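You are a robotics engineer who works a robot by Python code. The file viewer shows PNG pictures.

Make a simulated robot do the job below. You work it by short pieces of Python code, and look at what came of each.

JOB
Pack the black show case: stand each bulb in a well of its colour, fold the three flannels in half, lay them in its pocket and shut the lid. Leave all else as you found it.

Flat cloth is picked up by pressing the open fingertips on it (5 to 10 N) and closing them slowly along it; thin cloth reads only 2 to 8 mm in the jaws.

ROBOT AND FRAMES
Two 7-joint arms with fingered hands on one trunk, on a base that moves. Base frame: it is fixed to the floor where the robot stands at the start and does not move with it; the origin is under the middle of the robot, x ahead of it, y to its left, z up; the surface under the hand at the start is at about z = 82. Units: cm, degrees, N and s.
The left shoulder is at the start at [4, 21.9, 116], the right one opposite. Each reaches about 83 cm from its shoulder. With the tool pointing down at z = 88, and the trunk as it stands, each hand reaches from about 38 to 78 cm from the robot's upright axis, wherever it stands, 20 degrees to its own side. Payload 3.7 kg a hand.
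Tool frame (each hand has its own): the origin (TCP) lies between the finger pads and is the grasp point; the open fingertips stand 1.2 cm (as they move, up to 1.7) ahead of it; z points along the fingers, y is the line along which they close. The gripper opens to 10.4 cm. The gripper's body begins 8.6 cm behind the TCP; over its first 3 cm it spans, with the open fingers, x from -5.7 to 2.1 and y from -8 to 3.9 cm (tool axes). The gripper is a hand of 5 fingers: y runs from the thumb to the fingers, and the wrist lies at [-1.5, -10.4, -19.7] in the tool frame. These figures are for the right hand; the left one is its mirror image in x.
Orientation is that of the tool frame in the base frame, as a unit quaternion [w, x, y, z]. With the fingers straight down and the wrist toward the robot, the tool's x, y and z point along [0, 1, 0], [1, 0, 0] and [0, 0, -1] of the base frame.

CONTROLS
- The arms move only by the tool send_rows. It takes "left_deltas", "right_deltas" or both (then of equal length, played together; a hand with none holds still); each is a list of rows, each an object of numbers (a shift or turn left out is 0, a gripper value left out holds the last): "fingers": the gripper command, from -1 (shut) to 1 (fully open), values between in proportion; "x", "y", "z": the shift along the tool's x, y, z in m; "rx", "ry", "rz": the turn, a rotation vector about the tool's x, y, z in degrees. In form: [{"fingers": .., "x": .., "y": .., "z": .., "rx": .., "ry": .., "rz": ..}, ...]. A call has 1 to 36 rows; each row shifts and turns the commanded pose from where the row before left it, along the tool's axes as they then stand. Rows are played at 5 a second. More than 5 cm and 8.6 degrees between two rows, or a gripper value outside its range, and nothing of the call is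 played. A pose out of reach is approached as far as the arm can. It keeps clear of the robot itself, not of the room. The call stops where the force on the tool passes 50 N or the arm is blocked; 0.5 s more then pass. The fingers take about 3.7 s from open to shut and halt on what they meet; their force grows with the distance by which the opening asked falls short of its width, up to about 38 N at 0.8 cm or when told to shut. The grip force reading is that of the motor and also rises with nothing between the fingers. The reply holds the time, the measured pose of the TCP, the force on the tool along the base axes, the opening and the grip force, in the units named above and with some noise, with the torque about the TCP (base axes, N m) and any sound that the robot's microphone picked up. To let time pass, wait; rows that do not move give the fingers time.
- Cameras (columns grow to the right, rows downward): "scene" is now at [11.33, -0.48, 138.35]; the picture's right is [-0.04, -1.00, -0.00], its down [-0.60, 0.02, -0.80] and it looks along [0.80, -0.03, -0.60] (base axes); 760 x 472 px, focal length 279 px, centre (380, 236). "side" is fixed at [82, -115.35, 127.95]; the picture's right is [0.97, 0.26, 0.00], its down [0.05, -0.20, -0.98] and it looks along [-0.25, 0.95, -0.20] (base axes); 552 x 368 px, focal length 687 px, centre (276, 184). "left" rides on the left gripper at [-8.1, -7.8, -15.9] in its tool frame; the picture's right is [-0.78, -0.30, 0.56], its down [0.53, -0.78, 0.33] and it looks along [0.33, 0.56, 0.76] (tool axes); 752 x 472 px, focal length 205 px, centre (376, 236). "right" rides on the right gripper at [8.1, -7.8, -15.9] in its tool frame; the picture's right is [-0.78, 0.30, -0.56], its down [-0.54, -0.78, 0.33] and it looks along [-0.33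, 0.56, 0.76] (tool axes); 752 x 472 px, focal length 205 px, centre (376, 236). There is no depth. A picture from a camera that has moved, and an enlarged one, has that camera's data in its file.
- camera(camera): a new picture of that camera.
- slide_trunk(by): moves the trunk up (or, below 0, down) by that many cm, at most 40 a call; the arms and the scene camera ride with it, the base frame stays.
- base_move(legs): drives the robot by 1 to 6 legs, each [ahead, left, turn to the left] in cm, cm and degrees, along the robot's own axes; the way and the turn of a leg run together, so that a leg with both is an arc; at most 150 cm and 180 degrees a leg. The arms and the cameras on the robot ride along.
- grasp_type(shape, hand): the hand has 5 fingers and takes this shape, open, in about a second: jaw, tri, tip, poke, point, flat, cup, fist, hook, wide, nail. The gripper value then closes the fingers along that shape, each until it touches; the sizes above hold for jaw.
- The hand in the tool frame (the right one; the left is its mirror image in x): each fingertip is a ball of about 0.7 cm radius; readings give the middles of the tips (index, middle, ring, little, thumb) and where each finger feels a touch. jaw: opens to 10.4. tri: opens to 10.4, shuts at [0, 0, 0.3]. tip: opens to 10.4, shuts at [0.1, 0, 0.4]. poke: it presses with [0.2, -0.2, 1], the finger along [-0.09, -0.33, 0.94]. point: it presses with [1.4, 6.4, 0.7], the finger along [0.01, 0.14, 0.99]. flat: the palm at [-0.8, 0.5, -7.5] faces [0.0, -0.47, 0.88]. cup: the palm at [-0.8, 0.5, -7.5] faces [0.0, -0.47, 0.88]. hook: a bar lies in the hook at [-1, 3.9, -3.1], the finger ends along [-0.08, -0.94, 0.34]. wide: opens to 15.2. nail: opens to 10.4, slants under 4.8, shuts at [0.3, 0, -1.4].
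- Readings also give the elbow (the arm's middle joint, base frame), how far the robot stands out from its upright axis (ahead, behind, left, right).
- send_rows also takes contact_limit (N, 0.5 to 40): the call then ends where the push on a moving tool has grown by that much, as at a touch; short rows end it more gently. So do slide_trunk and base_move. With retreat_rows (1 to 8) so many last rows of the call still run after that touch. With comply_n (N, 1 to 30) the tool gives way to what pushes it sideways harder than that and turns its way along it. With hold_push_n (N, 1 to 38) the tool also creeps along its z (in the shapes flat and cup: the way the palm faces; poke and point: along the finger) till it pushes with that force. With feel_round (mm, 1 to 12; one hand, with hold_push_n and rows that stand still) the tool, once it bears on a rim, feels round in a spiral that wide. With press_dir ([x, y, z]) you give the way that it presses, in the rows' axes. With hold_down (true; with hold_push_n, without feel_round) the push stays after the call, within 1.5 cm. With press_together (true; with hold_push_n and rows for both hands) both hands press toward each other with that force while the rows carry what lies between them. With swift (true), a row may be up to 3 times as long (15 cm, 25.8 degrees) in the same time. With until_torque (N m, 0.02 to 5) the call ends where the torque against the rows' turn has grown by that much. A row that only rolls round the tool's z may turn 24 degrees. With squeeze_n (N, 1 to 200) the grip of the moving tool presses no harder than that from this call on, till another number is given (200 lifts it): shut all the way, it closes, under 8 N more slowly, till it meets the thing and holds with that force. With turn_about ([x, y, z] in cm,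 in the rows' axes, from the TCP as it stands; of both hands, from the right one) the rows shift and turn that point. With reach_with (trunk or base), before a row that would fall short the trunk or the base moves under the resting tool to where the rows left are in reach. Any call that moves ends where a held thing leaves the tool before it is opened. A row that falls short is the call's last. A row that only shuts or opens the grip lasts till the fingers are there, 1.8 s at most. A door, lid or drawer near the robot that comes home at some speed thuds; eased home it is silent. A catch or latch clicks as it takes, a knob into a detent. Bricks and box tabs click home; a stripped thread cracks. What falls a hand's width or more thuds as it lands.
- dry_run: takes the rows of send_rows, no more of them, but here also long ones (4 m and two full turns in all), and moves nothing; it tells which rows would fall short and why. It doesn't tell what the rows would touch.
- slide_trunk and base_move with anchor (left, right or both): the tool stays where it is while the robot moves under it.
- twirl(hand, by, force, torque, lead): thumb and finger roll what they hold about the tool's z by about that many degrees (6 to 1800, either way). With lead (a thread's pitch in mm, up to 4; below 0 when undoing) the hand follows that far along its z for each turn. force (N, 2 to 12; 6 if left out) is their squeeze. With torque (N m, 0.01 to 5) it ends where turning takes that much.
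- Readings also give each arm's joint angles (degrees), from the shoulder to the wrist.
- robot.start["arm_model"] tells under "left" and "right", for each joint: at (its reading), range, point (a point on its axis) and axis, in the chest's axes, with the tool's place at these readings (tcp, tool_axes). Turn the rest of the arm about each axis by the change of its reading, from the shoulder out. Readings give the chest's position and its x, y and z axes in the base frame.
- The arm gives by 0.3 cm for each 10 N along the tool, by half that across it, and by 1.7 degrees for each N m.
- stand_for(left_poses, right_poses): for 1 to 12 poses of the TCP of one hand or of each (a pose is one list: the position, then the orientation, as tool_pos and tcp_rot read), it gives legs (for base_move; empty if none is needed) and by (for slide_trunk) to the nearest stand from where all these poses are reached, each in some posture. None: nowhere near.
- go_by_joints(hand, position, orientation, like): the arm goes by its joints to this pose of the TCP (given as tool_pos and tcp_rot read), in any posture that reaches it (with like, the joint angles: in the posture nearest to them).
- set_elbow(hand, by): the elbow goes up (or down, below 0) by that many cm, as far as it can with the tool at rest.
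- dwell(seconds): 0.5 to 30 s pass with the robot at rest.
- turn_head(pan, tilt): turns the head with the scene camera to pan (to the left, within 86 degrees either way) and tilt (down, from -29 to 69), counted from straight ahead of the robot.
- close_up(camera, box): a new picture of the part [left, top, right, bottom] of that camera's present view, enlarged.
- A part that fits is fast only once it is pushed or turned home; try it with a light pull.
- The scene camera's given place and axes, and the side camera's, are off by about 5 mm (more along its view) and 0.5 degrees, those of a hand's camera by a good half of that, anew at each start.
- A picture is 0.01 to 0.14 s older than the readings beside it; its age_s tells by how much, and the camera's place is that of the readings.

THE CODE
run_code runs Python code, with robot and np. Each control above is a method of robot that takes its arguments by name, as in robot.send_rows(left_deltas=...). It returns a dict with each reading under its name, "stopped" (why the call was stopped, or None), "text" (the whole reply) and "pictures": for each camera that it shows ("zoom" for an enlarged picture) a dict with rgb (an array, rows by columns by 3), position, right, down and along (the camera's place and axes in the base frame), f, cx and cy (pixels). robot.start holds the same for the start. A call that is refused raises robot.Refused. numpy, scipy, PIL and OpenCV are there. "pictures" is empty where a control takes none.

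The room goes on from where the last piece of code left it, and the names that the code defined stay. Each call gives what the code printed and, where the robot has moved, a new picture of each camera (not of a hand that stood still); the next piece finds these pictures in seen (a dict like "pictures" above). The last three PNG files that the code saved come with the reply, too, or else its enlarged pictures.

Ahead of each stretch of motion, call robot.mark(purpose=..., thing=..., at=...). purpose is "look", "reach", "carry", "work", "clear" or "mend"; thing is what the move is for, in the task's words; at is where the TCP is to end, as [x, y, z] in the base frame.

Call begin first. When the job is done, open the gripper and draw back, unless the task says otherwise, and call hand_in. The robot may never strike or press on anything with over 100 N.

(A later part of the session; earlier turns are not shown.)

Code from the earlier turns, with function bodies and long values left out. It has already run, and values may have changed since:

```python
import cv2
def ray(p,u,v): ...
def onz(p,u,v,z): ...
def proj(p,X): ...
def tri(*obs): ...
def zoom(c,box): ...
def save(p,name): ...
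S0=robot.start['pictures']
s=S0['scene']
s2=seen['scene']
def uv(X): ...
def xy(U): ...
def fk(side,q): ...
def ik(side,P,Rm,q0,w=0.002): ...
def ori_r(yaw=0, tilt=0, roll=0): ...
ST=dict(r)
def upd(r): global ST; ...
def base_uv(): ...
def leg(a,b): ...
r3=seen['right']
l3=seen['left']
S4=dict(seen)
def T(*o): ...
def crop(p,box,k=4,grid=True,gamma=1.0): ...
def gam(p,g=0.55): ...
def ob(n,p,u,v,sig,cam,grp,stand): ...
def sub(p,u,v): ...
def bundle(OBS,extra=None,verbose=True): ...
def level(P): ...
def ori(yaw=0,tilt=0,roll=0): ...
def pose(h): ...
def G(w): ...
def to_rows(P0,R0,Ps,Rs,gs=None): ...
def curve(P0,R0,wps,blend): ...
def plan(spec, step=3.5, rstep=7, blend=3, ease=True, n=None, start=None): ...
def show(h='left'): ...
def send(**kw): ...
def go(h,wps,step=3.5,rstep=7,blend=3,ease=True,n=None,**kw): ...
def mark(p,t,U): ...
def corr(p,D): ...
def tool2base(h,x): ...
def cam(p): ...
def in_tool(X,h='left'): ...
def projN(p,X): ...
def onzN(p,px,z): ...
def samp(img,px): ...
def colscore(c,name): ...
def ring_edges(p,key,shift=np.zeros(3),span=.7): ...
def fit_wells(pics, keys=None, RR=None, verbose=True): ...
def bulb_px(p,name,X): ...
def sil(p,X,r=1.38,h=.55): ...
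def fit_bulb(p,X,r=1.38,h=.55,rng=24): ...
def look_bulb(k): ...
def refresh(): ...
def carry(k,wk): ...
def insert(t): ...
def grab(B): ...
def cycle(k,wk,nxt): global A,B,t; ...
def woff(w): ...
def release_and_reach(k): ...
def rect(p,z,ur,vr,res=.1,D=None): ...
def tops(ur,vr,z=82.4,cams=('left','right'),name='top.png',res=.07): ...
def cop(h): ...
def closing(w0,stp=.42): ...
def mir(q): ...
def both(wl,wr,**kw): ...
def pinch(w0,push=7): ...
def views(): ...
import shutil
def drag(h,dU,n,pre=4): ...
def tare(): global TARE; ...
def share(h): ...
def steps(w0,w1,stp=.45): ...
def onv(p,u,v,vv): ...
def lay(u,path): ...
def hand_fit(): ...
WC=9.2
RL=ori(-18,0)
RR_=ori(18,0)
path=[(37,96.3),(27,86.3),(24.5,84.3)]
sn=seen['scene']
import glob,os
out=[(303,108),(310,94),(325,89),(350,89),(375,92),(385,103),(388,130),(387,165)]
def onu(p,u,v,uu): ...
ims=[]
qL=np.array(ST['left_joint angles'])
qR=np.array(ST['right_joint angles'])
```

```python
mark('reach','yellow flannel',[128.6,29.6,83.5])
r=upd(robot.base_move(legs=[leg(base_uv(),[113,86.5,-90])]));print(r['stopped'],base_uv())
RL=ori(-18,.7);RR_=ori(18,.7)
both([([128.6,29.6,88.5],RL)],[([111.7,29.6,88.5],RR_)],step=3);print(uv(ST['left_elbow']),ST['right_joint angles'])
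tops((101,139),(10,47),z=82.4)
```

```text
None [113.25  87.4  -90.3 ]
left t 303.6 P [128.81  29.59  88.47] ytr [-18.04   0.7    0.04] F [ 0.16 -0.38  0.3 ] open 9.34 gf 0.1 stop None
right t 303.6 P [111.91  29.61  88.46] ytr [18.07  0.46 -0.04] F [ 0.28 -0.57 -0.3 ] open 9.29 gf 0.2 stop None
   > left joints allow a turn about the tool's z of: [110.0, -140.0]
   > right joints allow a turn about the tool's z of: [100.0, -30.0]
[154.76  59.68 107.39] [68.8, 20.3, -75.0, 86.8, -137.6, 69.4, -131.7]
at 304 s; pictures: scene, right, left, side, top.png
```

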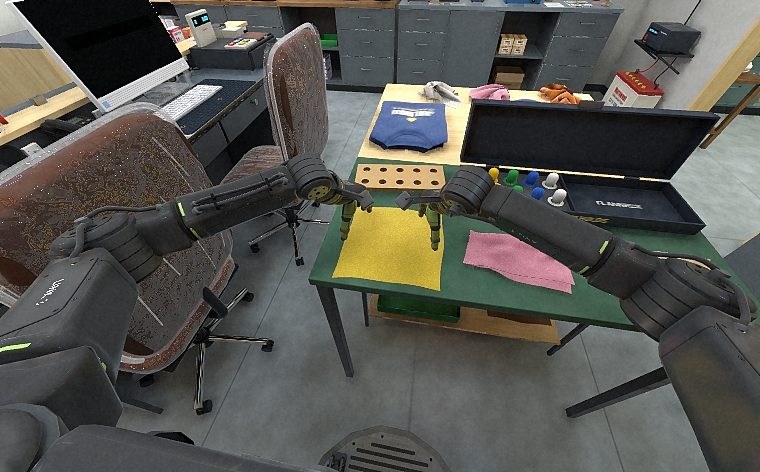

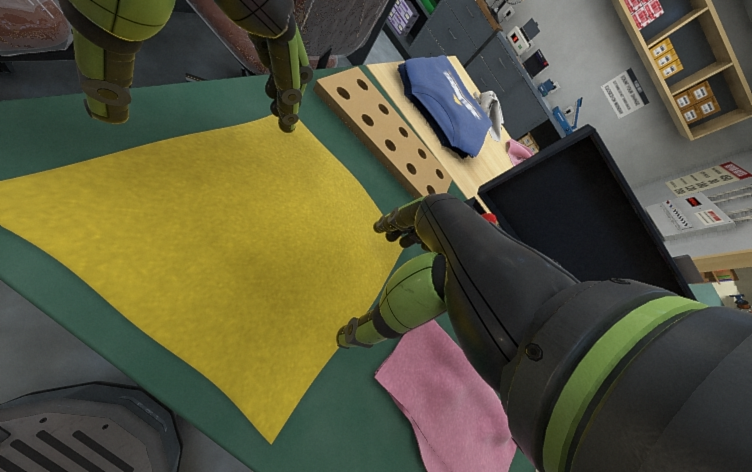

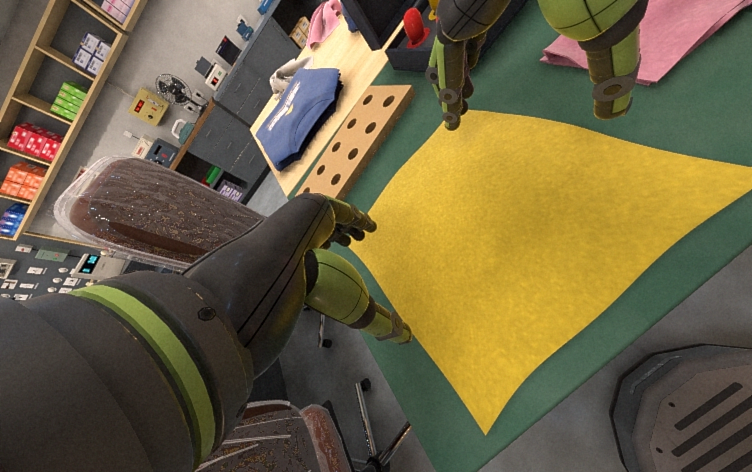

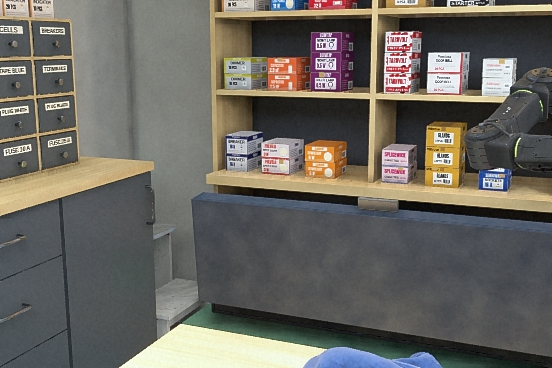

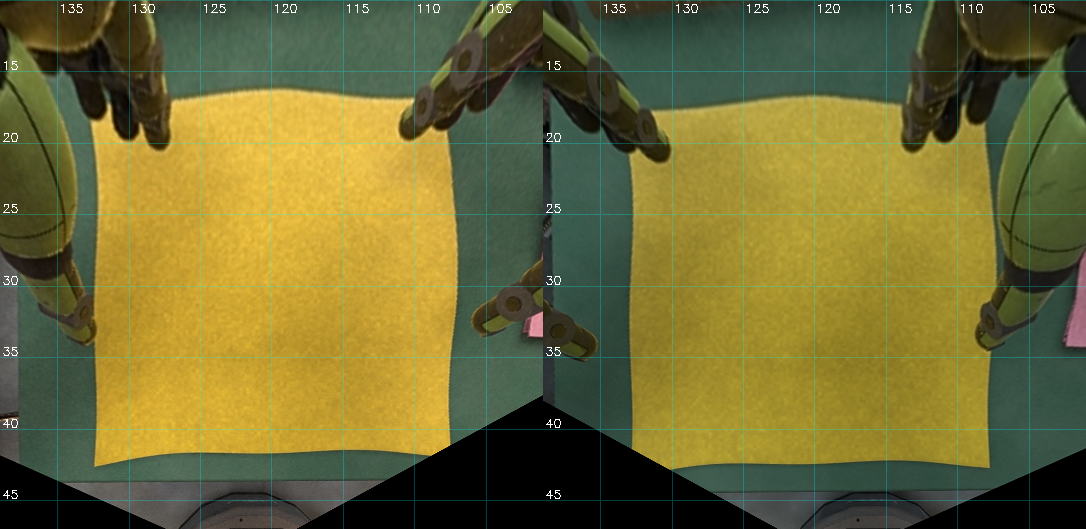

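```python
both([([128.4,29.65,84.0],RL)],[([111.4,30.05,83.95],RR_)],step=2.5);tare()
mark('work','yellow flannel',[128.4,29.6,83.4])
rows=[{}]*6+steps(WC,3.8)+[{}]
send(left_deltas=rows,right_deltas=rows,hold_push_n=11,squeeze_n=20);share('left');share('right')
tops((101,139),(10,47),z=82.4);views()
```

```text
left t 304.9 P [128.28  29.67  84.04] ytr [-18.04   0.78   0.18] F [ 0.54 -0.93  0.7 ] open 9.34 gf 0.1 stop None
right t 304.9 P [111.33  30.04  83.93] ytr [18.07  0.91 -0.08] F [ 0.47 -0.44 -0.6 ] open 9.29 gf 0.2 stop None
   > left joints allow a turn about the tool's z of: [100.0, -140.0]
   > right joints allow a turn about the tool's z of: [100.0, -30.0]
left t 315.2 P [128.02  29.29  83.47] ytr [-18.03   1.86  -0.39] F [-2.09 -4.44 10.8 ] open 2.86 gf 1.4 stop None
right t 315.2 P [111.7   29.63  83.56] ytr [18.07  1.4   0.22] F [ 3.08 -6.63 12.3 ] open 3.97 gf 0.2 stop None
   > left_mean force: [-0.74, -2.22, 10.18]
   > right_mean force: [0.51, -0.48, 10.11]
   > left joints allow a turn about the tool's z of: [100.0, -140.0]
   > right joints allow a turn about the tool's z of: [100.0, -30.0]
left F [-1.48  4.48 -9.95] cop y 2.40 fingers 2.35 thumb -1.18 share on fingers 1.02 z [0.35 0.27 0.15]
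right F [  0.61   7.01 -12.73] cop y -2.09 fingers 2.99 thumb -2.59 share on fingers 0.09 z [0.48 0.51 0.26]
at 316 s; pictures: scene, right, left, side, top.png, a.png
```

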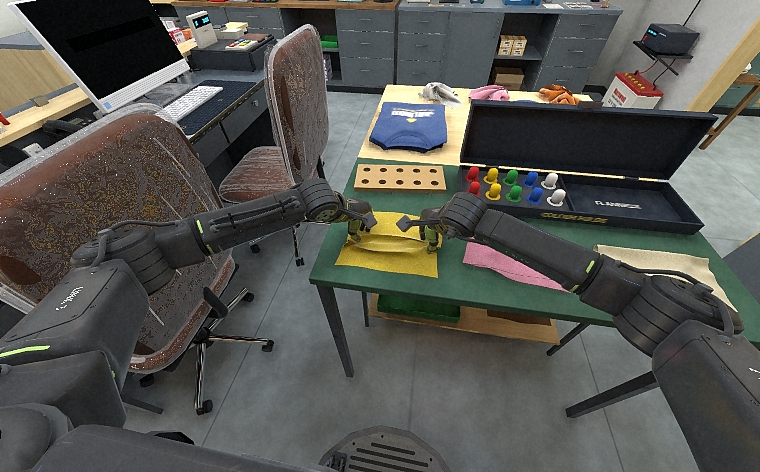

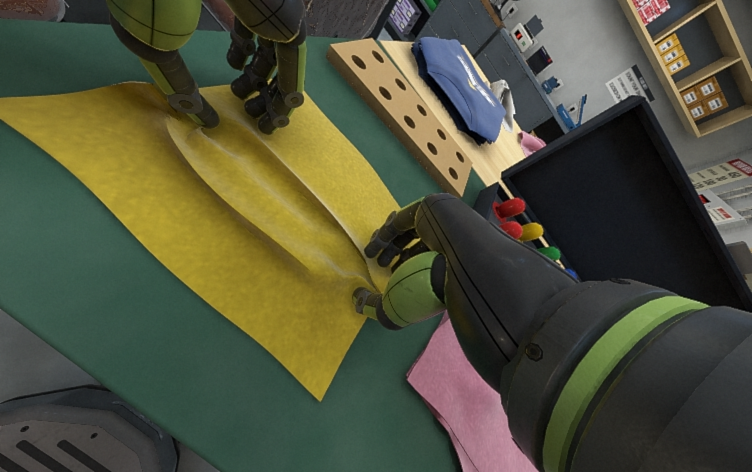

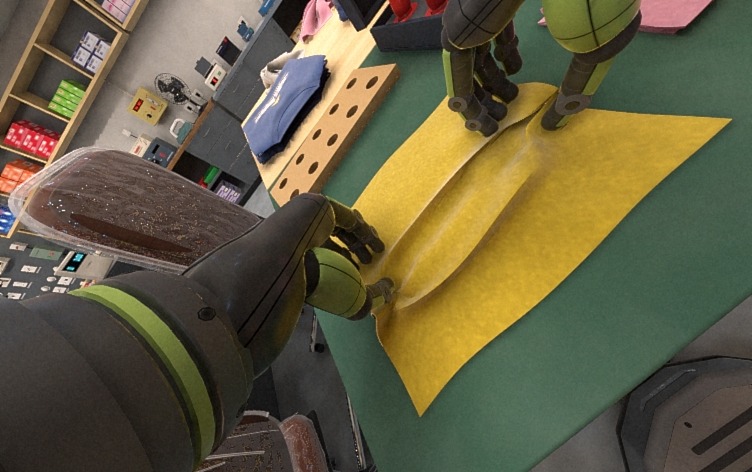

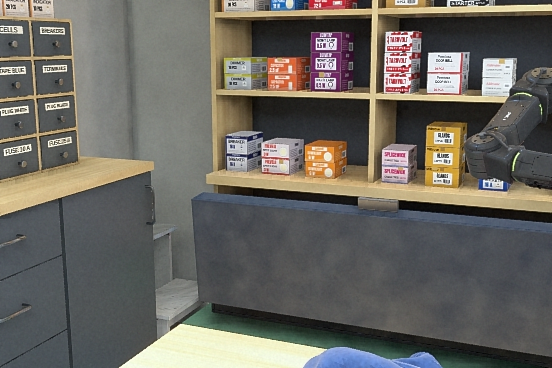

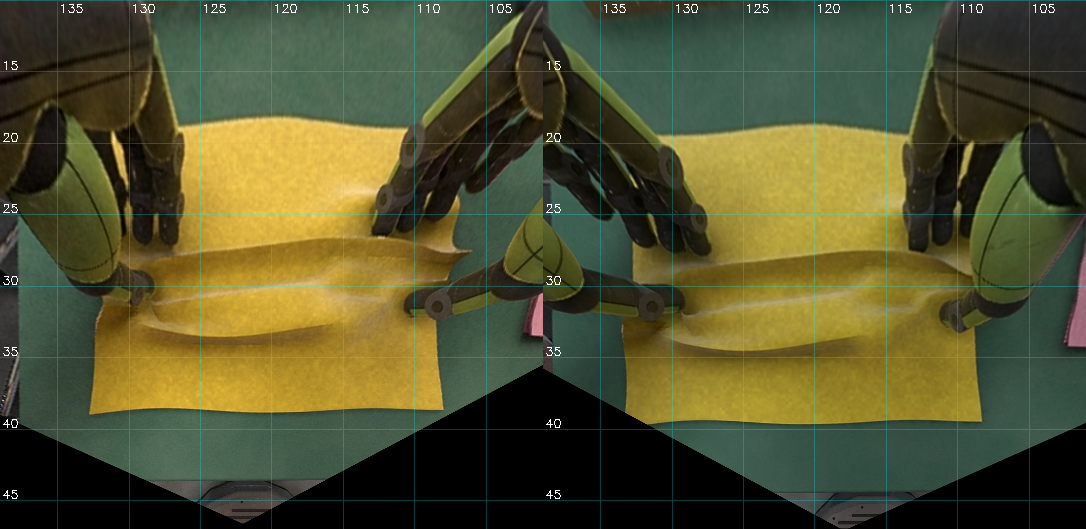

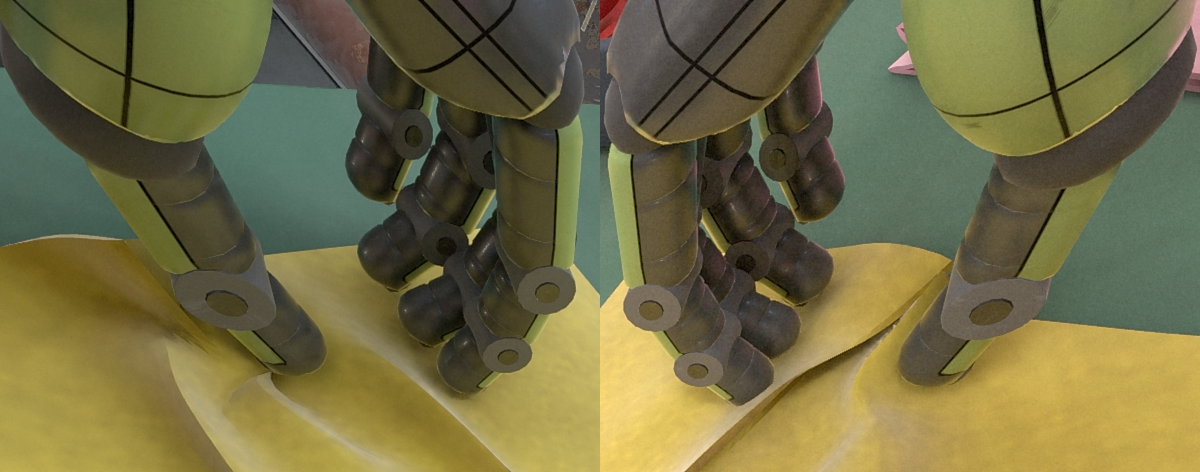

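```python
mark('mend','yellow flannel',[128.2,30,83.5])
go('left',[([128.2,29.6,85.6],ori(-18,1),G(5)),([128.3,30.1,85.6],None,G(6.3))],step=.7,blend=1)
go('left',[([128.3,30.1,83.95],ori(-18,1.2))],step=1)
T_=TARE['right'];tare();TARE['right']=T_
send(left_deltas=[{}]*5+steps(6.3,3.8)+[{}],hold_push_n=11);share('left')
tops((101,139),(10,47),z=82.4);views()
```

```text
left t 318.4 P [128.54  30.47  84.79] ytr [-17.93  -0.14   0.09] F [ 0.21 -0.78  0.7 ] open 6.24 gf 0.0 stop None
   > left joints allow a turn about the tool's z of: [100.0, -140.0]
left t 319.3 P [128.28  30.05  83.87] ytr [-18.04   1.34   0.31] F [ 0.38 -0.55  1.2 ] open 6.24 gf 0.0 stop None
   > left joints allow a turn about the tool's z of: [100.0, -140.0]
left t 323.4 P [128.08  29.68  83.44] ytr [-18.04   2.47  -0.01] F [-0.99 -3.68 10.4 ] open 2.75 gf 2.4 stop None
   > left_mean force: [-0.1, -1.29, 8.69]
   > right_mean force: [0.83, 1.6, 13.35]
   > left joints allow a turn about the tool's z of: [100.0, -140.0]
left F [-0.33  3.79 -9.04] cop y 2.72 fingers 2.23 thumb -0.97 share on fingers 1.15 z [0.47 0.41 0.13]
at 323 s; pictures: scene, side, top.png, a.png
```

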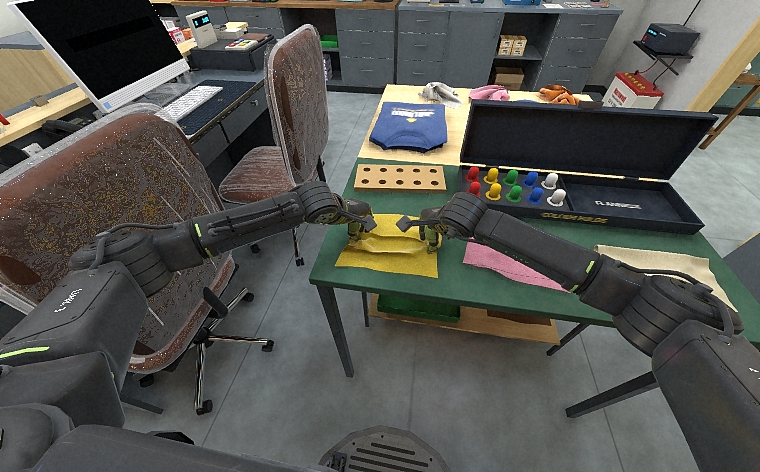

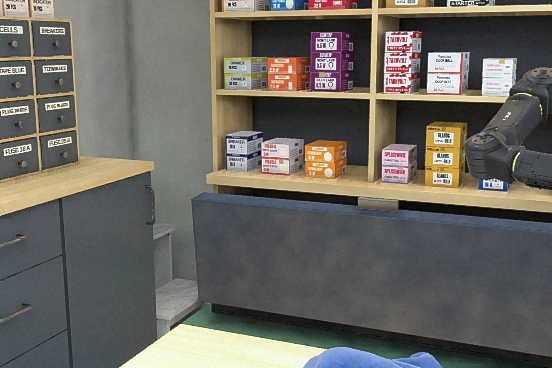

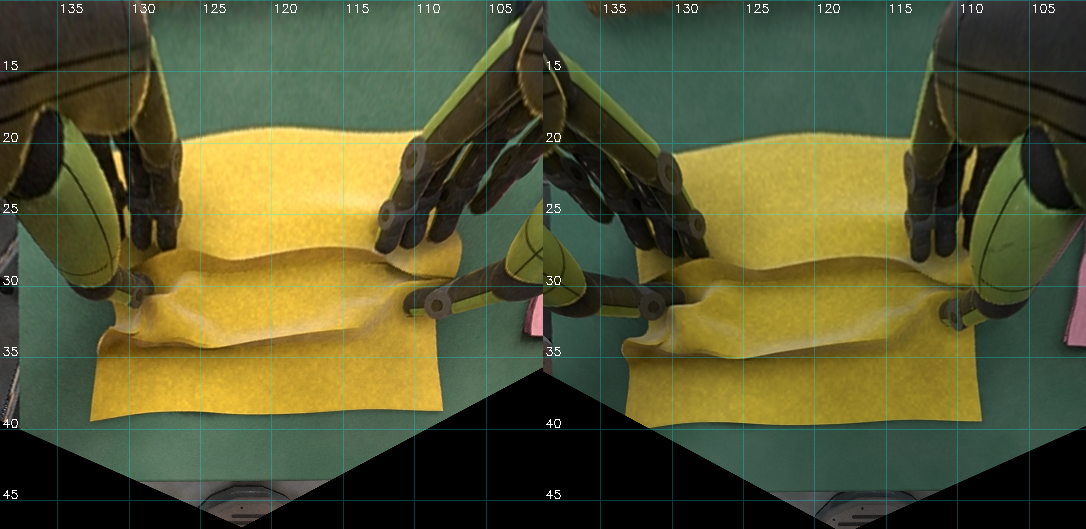

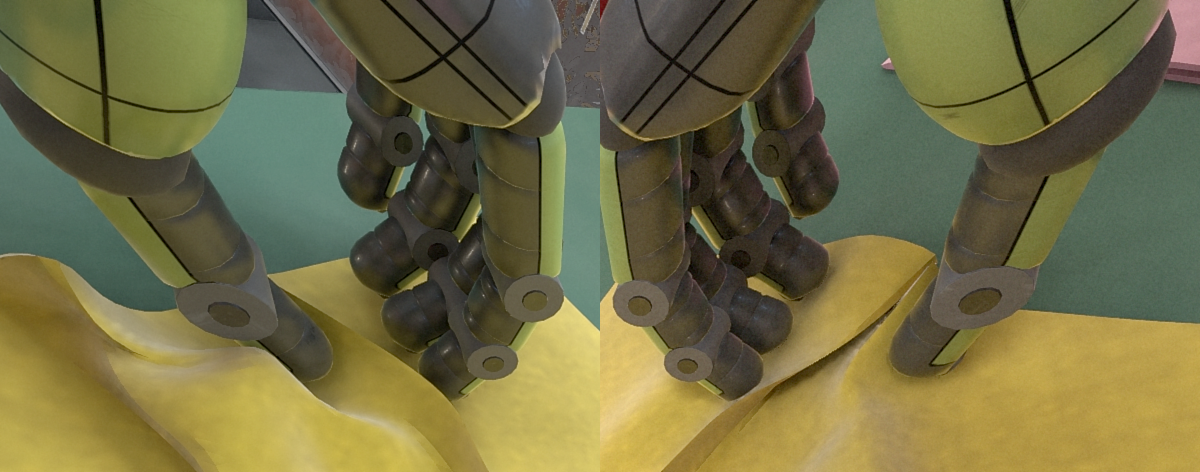

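```python
go('left',[([128.1,29.7,87],ori(-18,1),G(3.5)),([128.1,31.5,88],None,G(4.8))],step=1.5,blend=1)
tops((101,139),(10,47),z=83.2)
save(gam(zoom('right',[110,60,330,220]),.8),'a.png');save(gam(zoom('left',[340,220,500,380]),.8),'b.png')
```

```text
left t 325.0 P [128.33  31.8   87.28] ytr [-17.93  -0.44   0.37] F [-0.1  -0.72  0.6 ] open 4.75 gf 0.1 stop None
   > left joints allow a turn about the tool's z of: [120.0, -160.0]
at 325 s; pictures: scene, left, side, top.png, a.png, b.png
```

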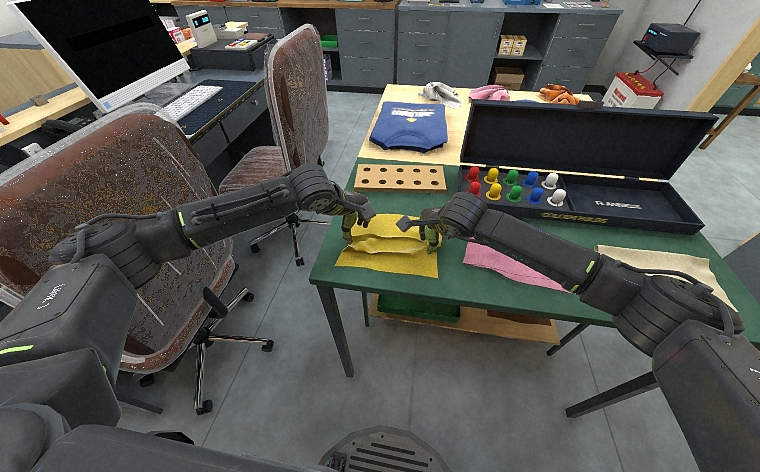

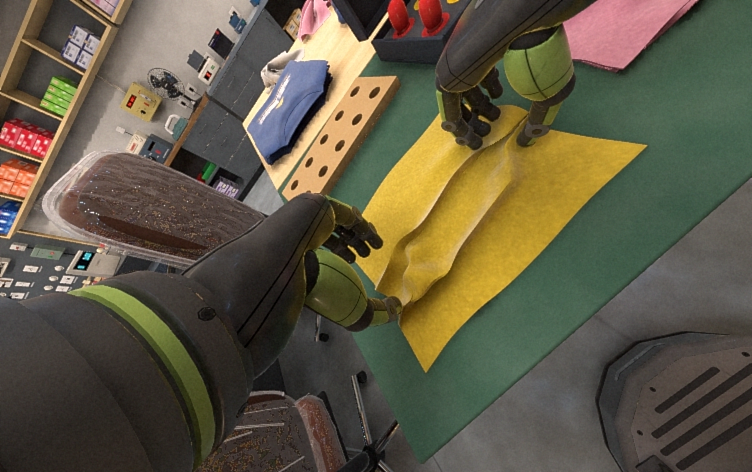

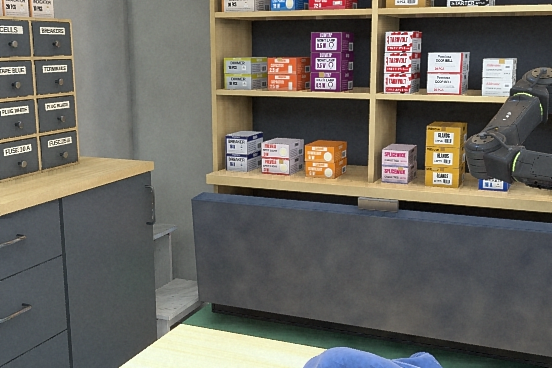

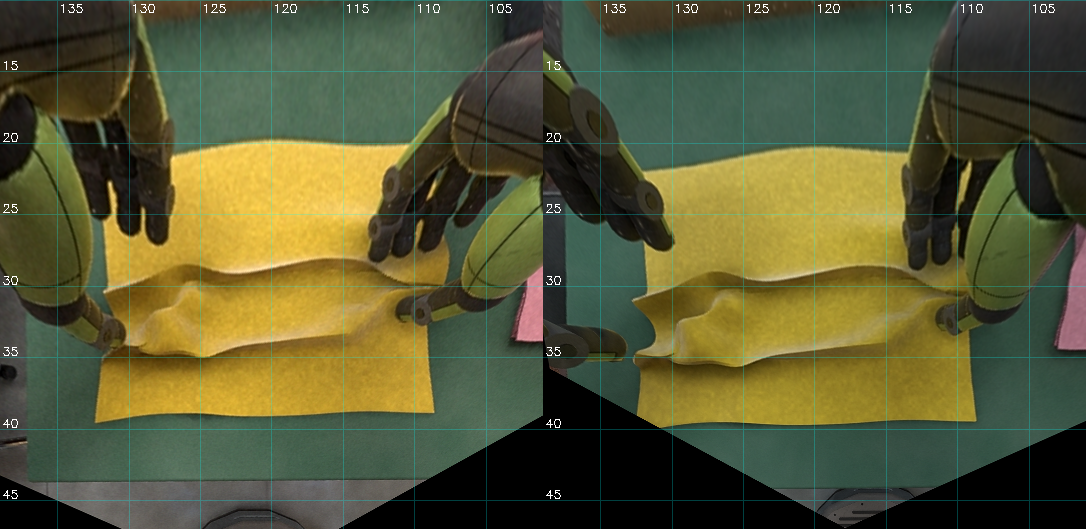

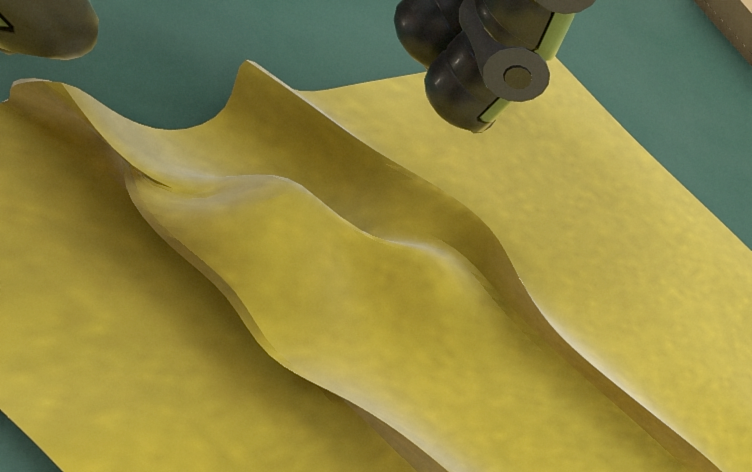

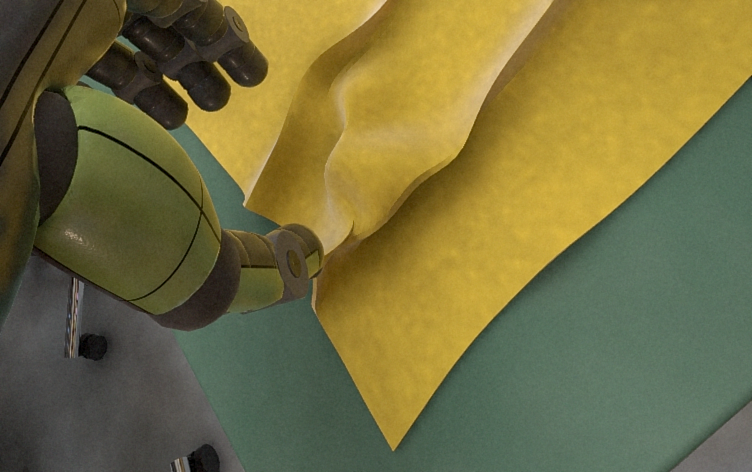

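```python
go('left',[([128.3,31.7,84.1],ori(-18,4))],step=1.2)
T_=TARE['right'];tare();TARE['right']=T_
rows=[{}]*5+[dict(fingers=G(w),y=.002) for w in (4.3,3.85,3.4,2.95)]+[{}]*2
send(left_deltas=rows,hold_push_n=9);share('left')
tops((101,139),(10,47),z=82.4);views()
```

```text
left t 326.5 P [128.18  31.69  84.24] ytr [-17.81   4.25  -0.08] F [-0.03 -0.51  2.8 ] open 4.78 gf 0.0 stop None
   > left joints allow a turn about the tool's z of: [130.0, -170.0]
left t 329.3 P [127.85  30.67  83.43] ytr [-17.95   4.5   -0.13] F [-0.92 -2.05  8.3 ] open 1.86 gf 1.7 stop None
   > left_mean force: [-0.82, -1.5, 7.43]
   > right_mean force: [0.93, 1.56, 13.51]
   > left joints allow a turn about the tool's z of: [120.0, -160.0]
left F [-0.38  2.17 -5.35] cop y -0.10 fingers 1.57 thumb -0.71 share on fingers 0.27 z [0.31 0.34 0.  ]
at 329 s; pictures: scene, left, side, top.png, a.png
```

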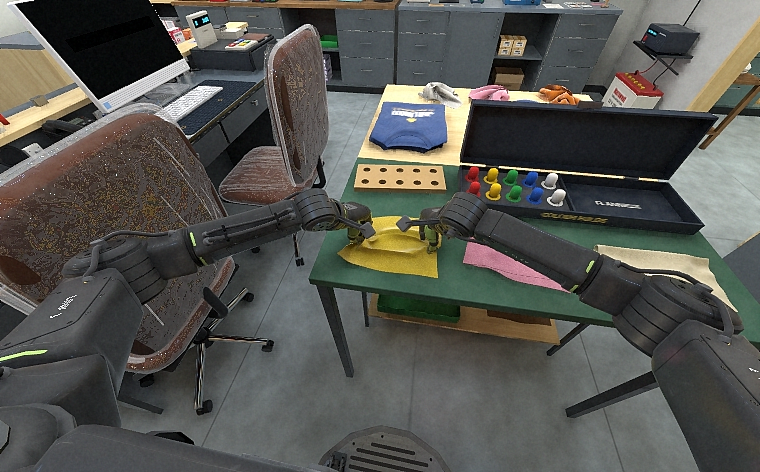

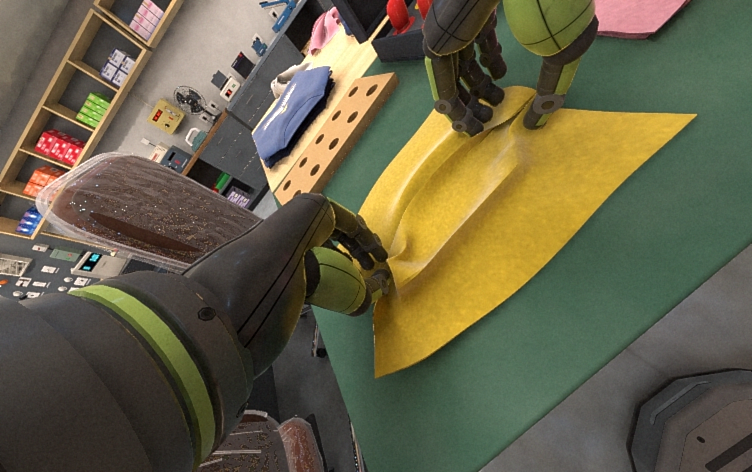

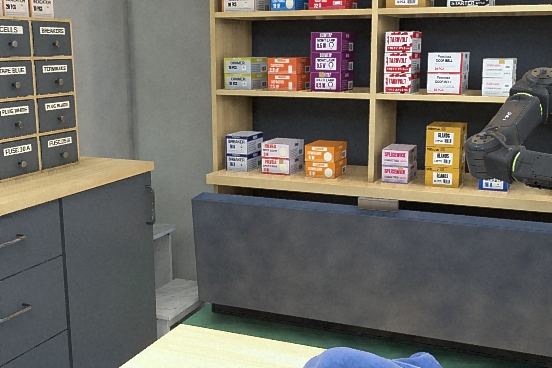

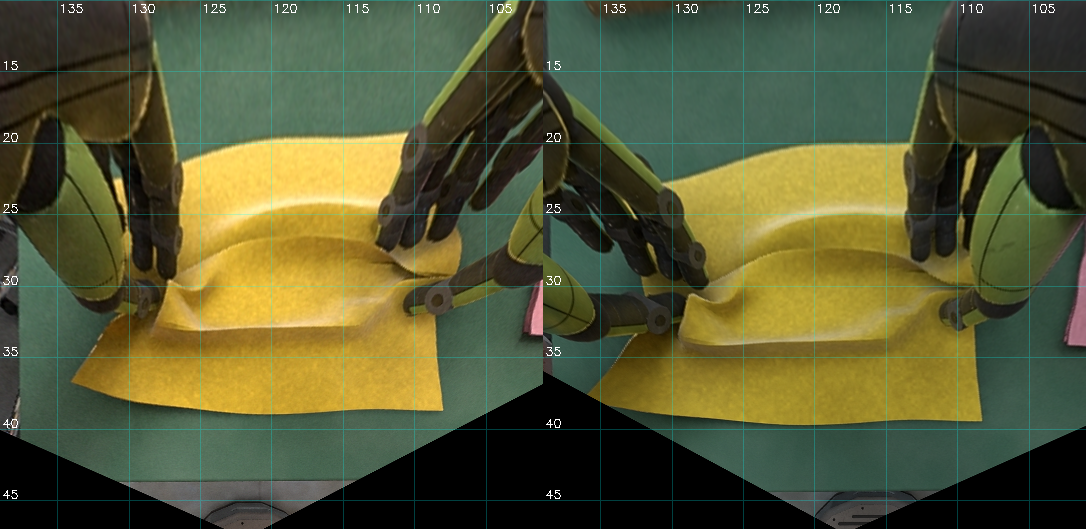

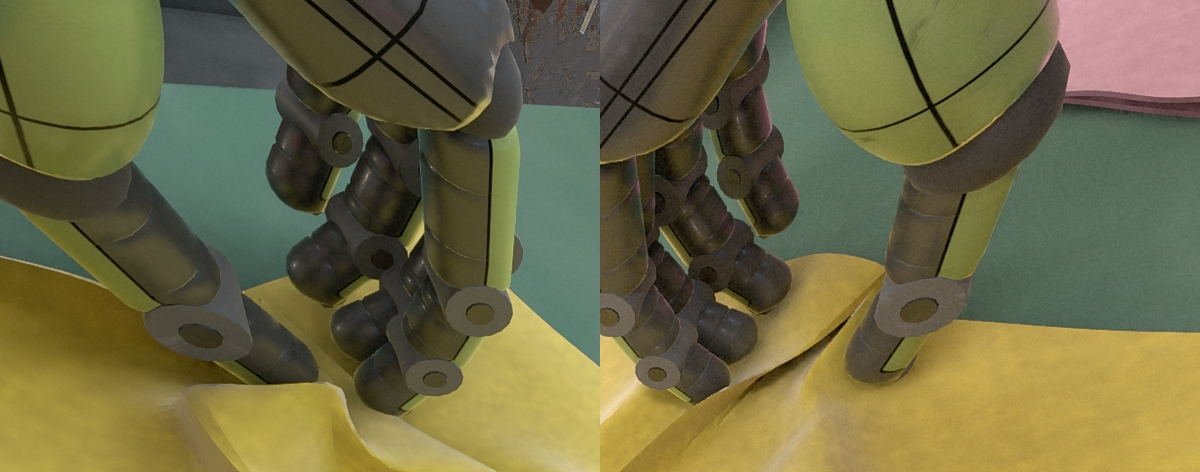

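```python
mark('work','yellow flannel',[128.2,30,88])
rows=[dict(fingers=-1,z=2e-5)]+[{}]*5
send(left_deltas=rows,right_deltas=rows,hold_push_n=8,squeeze_n=15);print(ST['left_fingertips'],ST['right_fingertips'])
views();shutil.copy('a.png','b.png')
RL=ori(-18,0);RR_=ori(18,0)
both([([128.1,30.2,88.5],RL)],[([111.5,29.9,88.5],RR_)],step=1.3);print(ST['left_fingertips'],ST['right_fingertips'])
views()
```

```text
left t 331.3 P [127.82  30.69  83.41] ytr [-18.06   4.61  -0.1 ] F [-0.61 -1.4   7.7 ] open 0.7 gf 15.0 stop None
right t 331.3 P [111.59  29.91  83.4 ] ytr [18.3   1.62  0.09] F [ 1.12 -1.46  9.7 ] open 1.35 gf 15.2 stop None
   > left_mean force: [-0.38, -0.2, 7.86]
   > right_mean force: [1.62, -0.51, 7.51]
   > left joints allow a turn about the tool's z of: [120.0, -160.0]
   > right joints allow a turn about the tool's z of: [100.0, -30.0]
[[-0.47, 0.78, 0.28], [1.13, 0.73, 0.22], [2.76, 0.74, -0.01], [4.28, 0.81, -1.16], [0.05, 0.23, -0.21]] [[0.59, 1.23, 0.33], [-1.14, 1.17, 0.29], [-2.79, 1.02, 0.13], [-4.3, 1.29, -1.19], [0.18, -0.4, -0.1]]
left t 332.6 P [128.15  30.51  86.21] ytr [-18.04   1.31  -0.05] F [ 0.06 -0.4   0.6 ] open 0.0 gf 9.6 stop stopped in row 4 (left hand): the held thing left the tool; the commanded pose is now the measured one
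right t 332.6 P [111.33  29.98  85.94] ytr [17.84  0.23 -0.02] F [ 0.26 -0.37 -0.9 ] open 0.54 gf 14.6 stop stopped in row 4 (left hand): the held thing left the tool; the commanded pose is now the measured one
   > left joints allow a turn about the tool's z of: [110.0, -150.0]
   > right joints allow a turn about the tool's z of: [110.0, -30.0]
   > stopped in row 4 (left hand): the held thing left the tool; the commanded pose is now the measured one
[[-0.75, 0.68, 0.5], [1.15, 0.44, 0.41], [2.77, 0.05, -0.08], [4.31, 0.32, -1.17], [-0.02, -0.2, 0.07]] [[0.6, 1.02, 0.41], [-1.1, 0.78, 0.26], [-2.84, 0.62, 0.08], [-4.32, 0.75, -1.2], [0.2, -0.28, 0.08]]
at 333 s; pictures: scene, right, left, side, b.png, a.png
```

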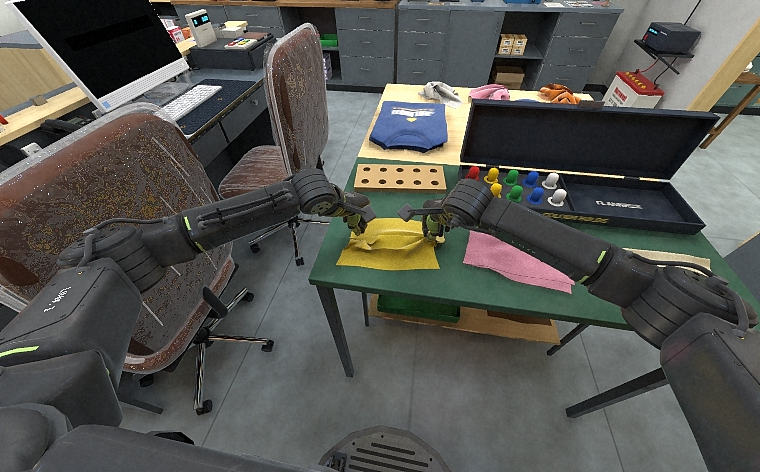

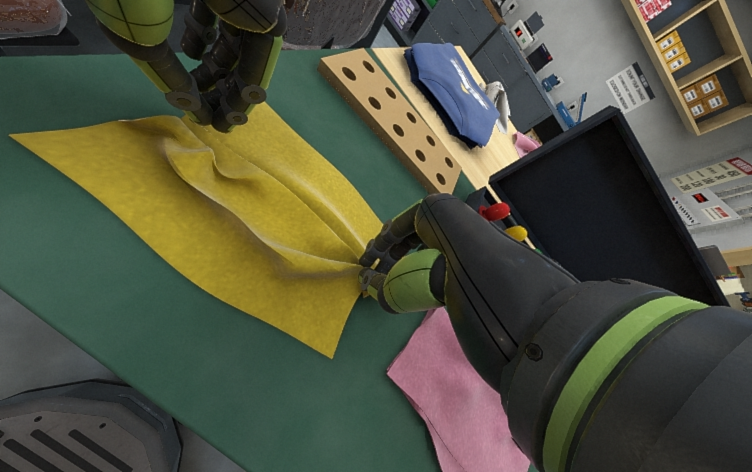

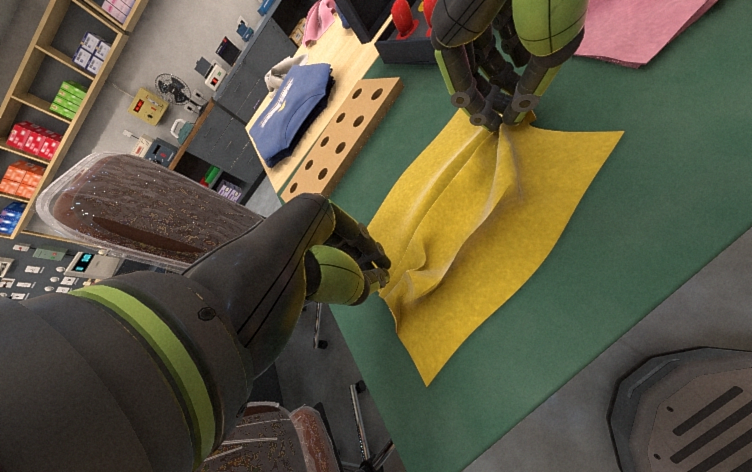

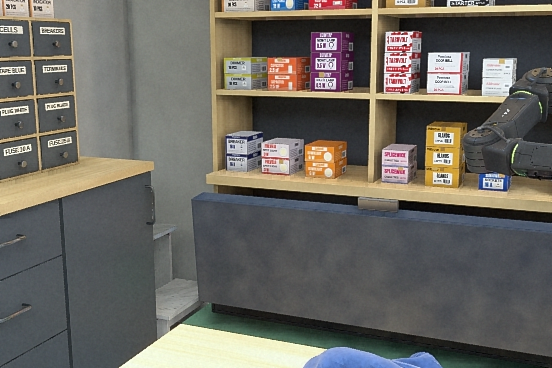

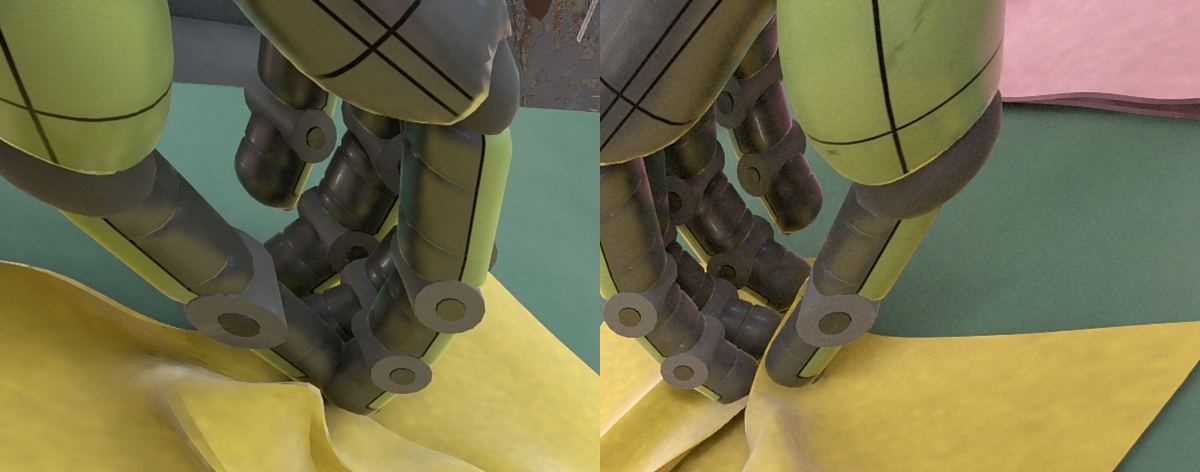

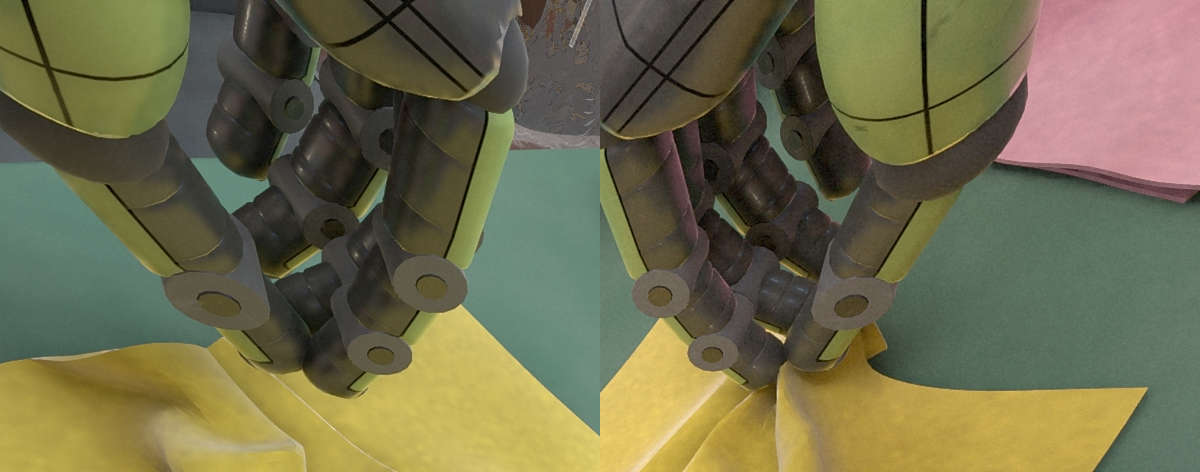

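```python
mark('mend','yellow flannel',[128.6,43,84])
go('left',[([128.3,32,88],None,G(4)),([128.8,38.7,87],ori(-18,-8),G(4))],step=2.5,blend=2);print(uv(ST['left_elbow']))
tops((101,139),(10,47),z=82.5);save(gam(zoom('right',[110,60,370,320]),.8),'a.png')
```

```text
left t 334.9 P [128.77  38.72  87.03] ytr [-17.88  -7.85  -0.17] F [ 0.17 -0.48  0.6 ] open 3.89 gf 0.1 stop None
   > left joints allow a turn about the tool's z of: [190.0, -140.0]
[156.94  62.13 106.59]
at 335 s; pictures: scene, left, side, top.png, a.png
```

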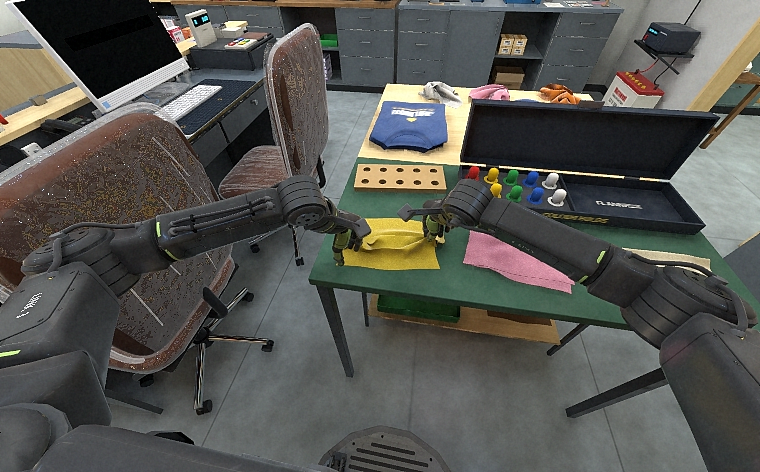

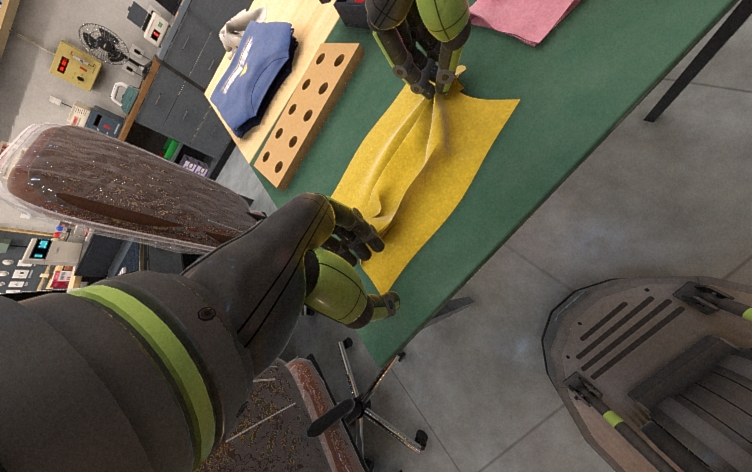

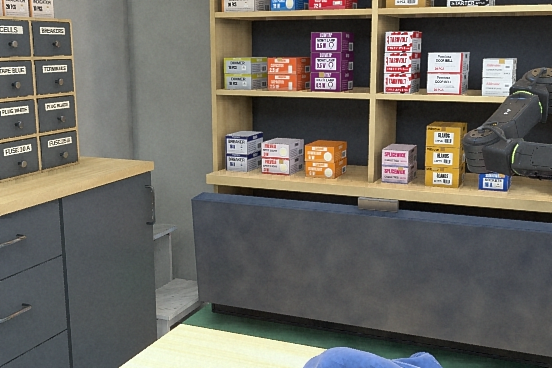

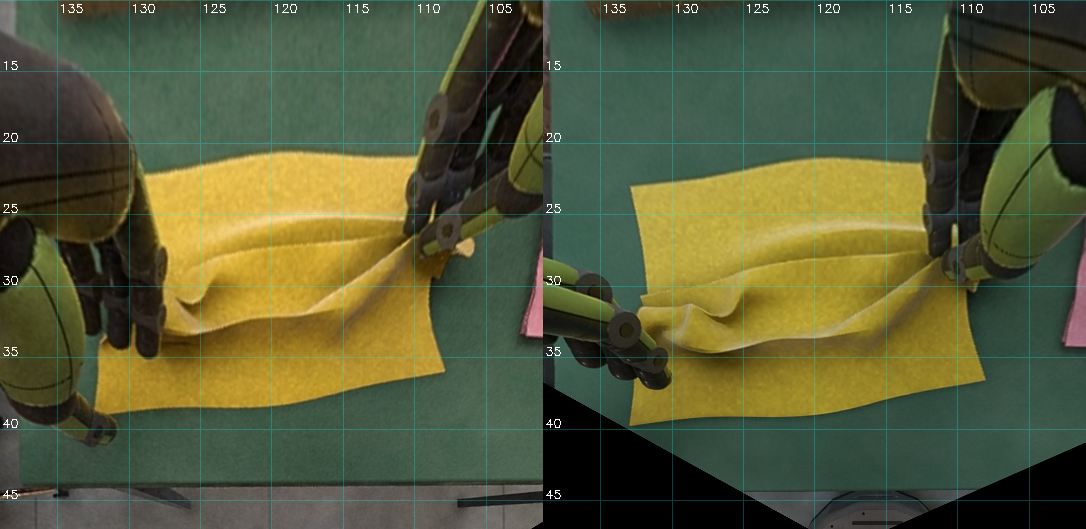

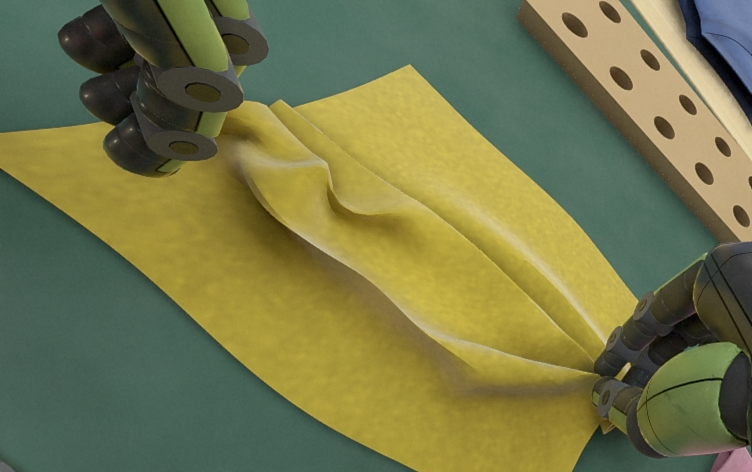

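```python
RS=ori(-18,-8)
go('left',[([129.6,38.9,84.5],RS)],step=1.5)
send(left_deltas=drag('left',[-2.1,4.5,0],8,5),hold_push_n=9)
P,_=pose('left')
go('left',[(P+[0,-.5,4],None),([129.6,28.3,88],RS),([129.6,28.2,85],RS)],step=3,blend=2)
tops((101,139),(10,47),z=82.5)
```

```text
left t 336.7 P [129.61  38.93  84.5 ] ytr [-17.86  -8.04   0.14] F [ 0.18 -0.58  0.6 ] open 3.89 gf 0.1 stop None
   > left joints allow a turn about the tool's z of: [190.0, -140.0]
left t 339.8 P [127.7   43.28  83.84] ytr [-17.6   -7.25   0.34] F [ 0.54 -4.47  5.9 ] open 4.05 gf 0.1 stop None
   > left joints allow a turn about the tool's z of: [210.0, -120.0]
left t 342.0 P [129.43  28.45  84.39] ytr [-18.49  -9.16  -0.17] F [ 0.03 -0.91  0.6 ] open 4.08 gf 0.0 stop None
   > left joints allow a turn about the tool's z of: [70.0, -110.0]
at 342 s; pictures: scene, left, side, top.png
```

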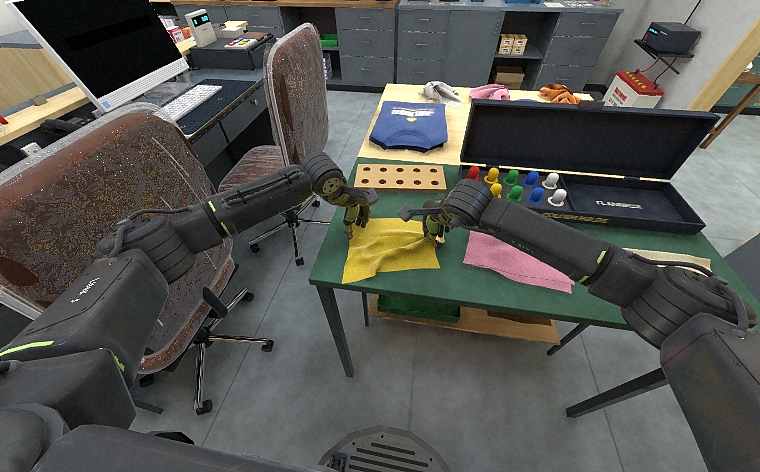

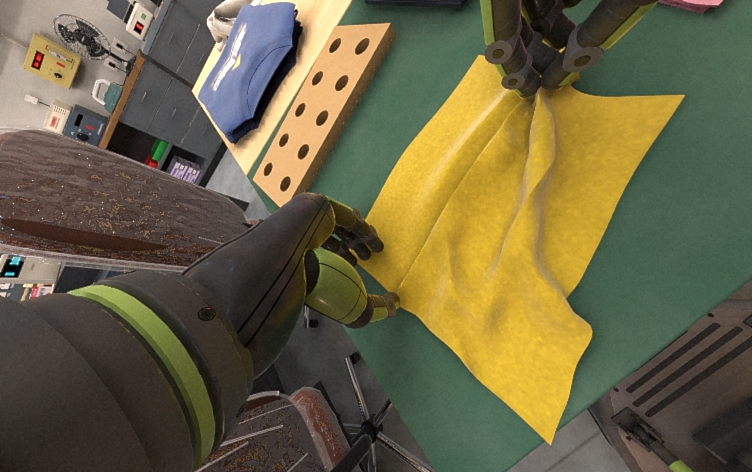

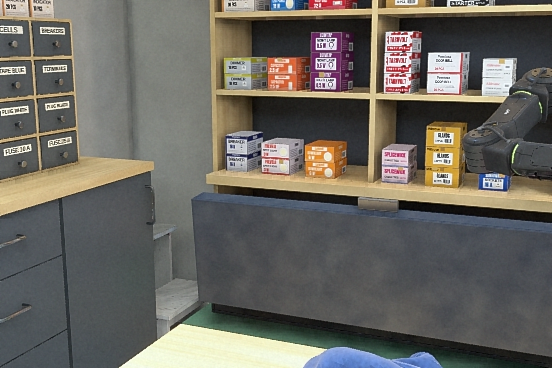

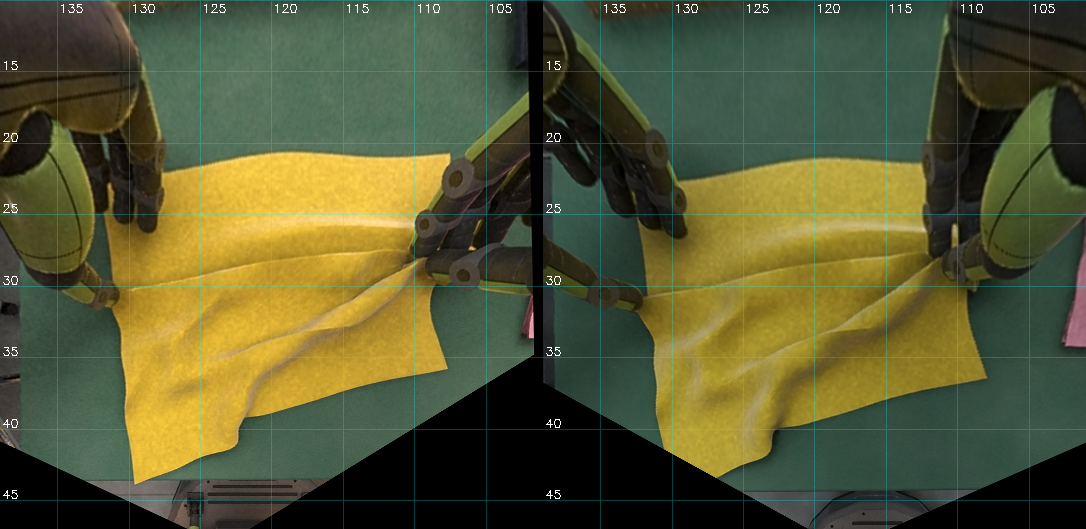

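```python
send(left_deltas=drag('left',[-.9,-3.7,0],8,5),hold_push_n=8)
P,_=pose('left')
go('left',[(P+[0,.3,3.5],None),([126.8,31.2,87.5],ori(-22,2),G(8.5))],step=2.5,blend=2)
tops((101,139),(10,47),z=82.5)
```

```text
left t 345.1 P [128.53  25.01  83.99] ytr [-18.5   -8.66  -0.29] F [ 2.41  7.12 12.4 ] open 4.08 gf 0.1 stop None
   > left joints allow a turn about the tool's z of: [50.0, -90.0]
left t 346.8 P [126.8   31.07  87.05] ytr [-21.93   1.75   0.11] F [ 0.2  -0.68  0.5 ] open 8.48 gf 0.2 stop None
   > left joints allow a turn about the tool's z of: [120.0, -160.0]
at 347 s; pictures: scene, left, side, top.png
```

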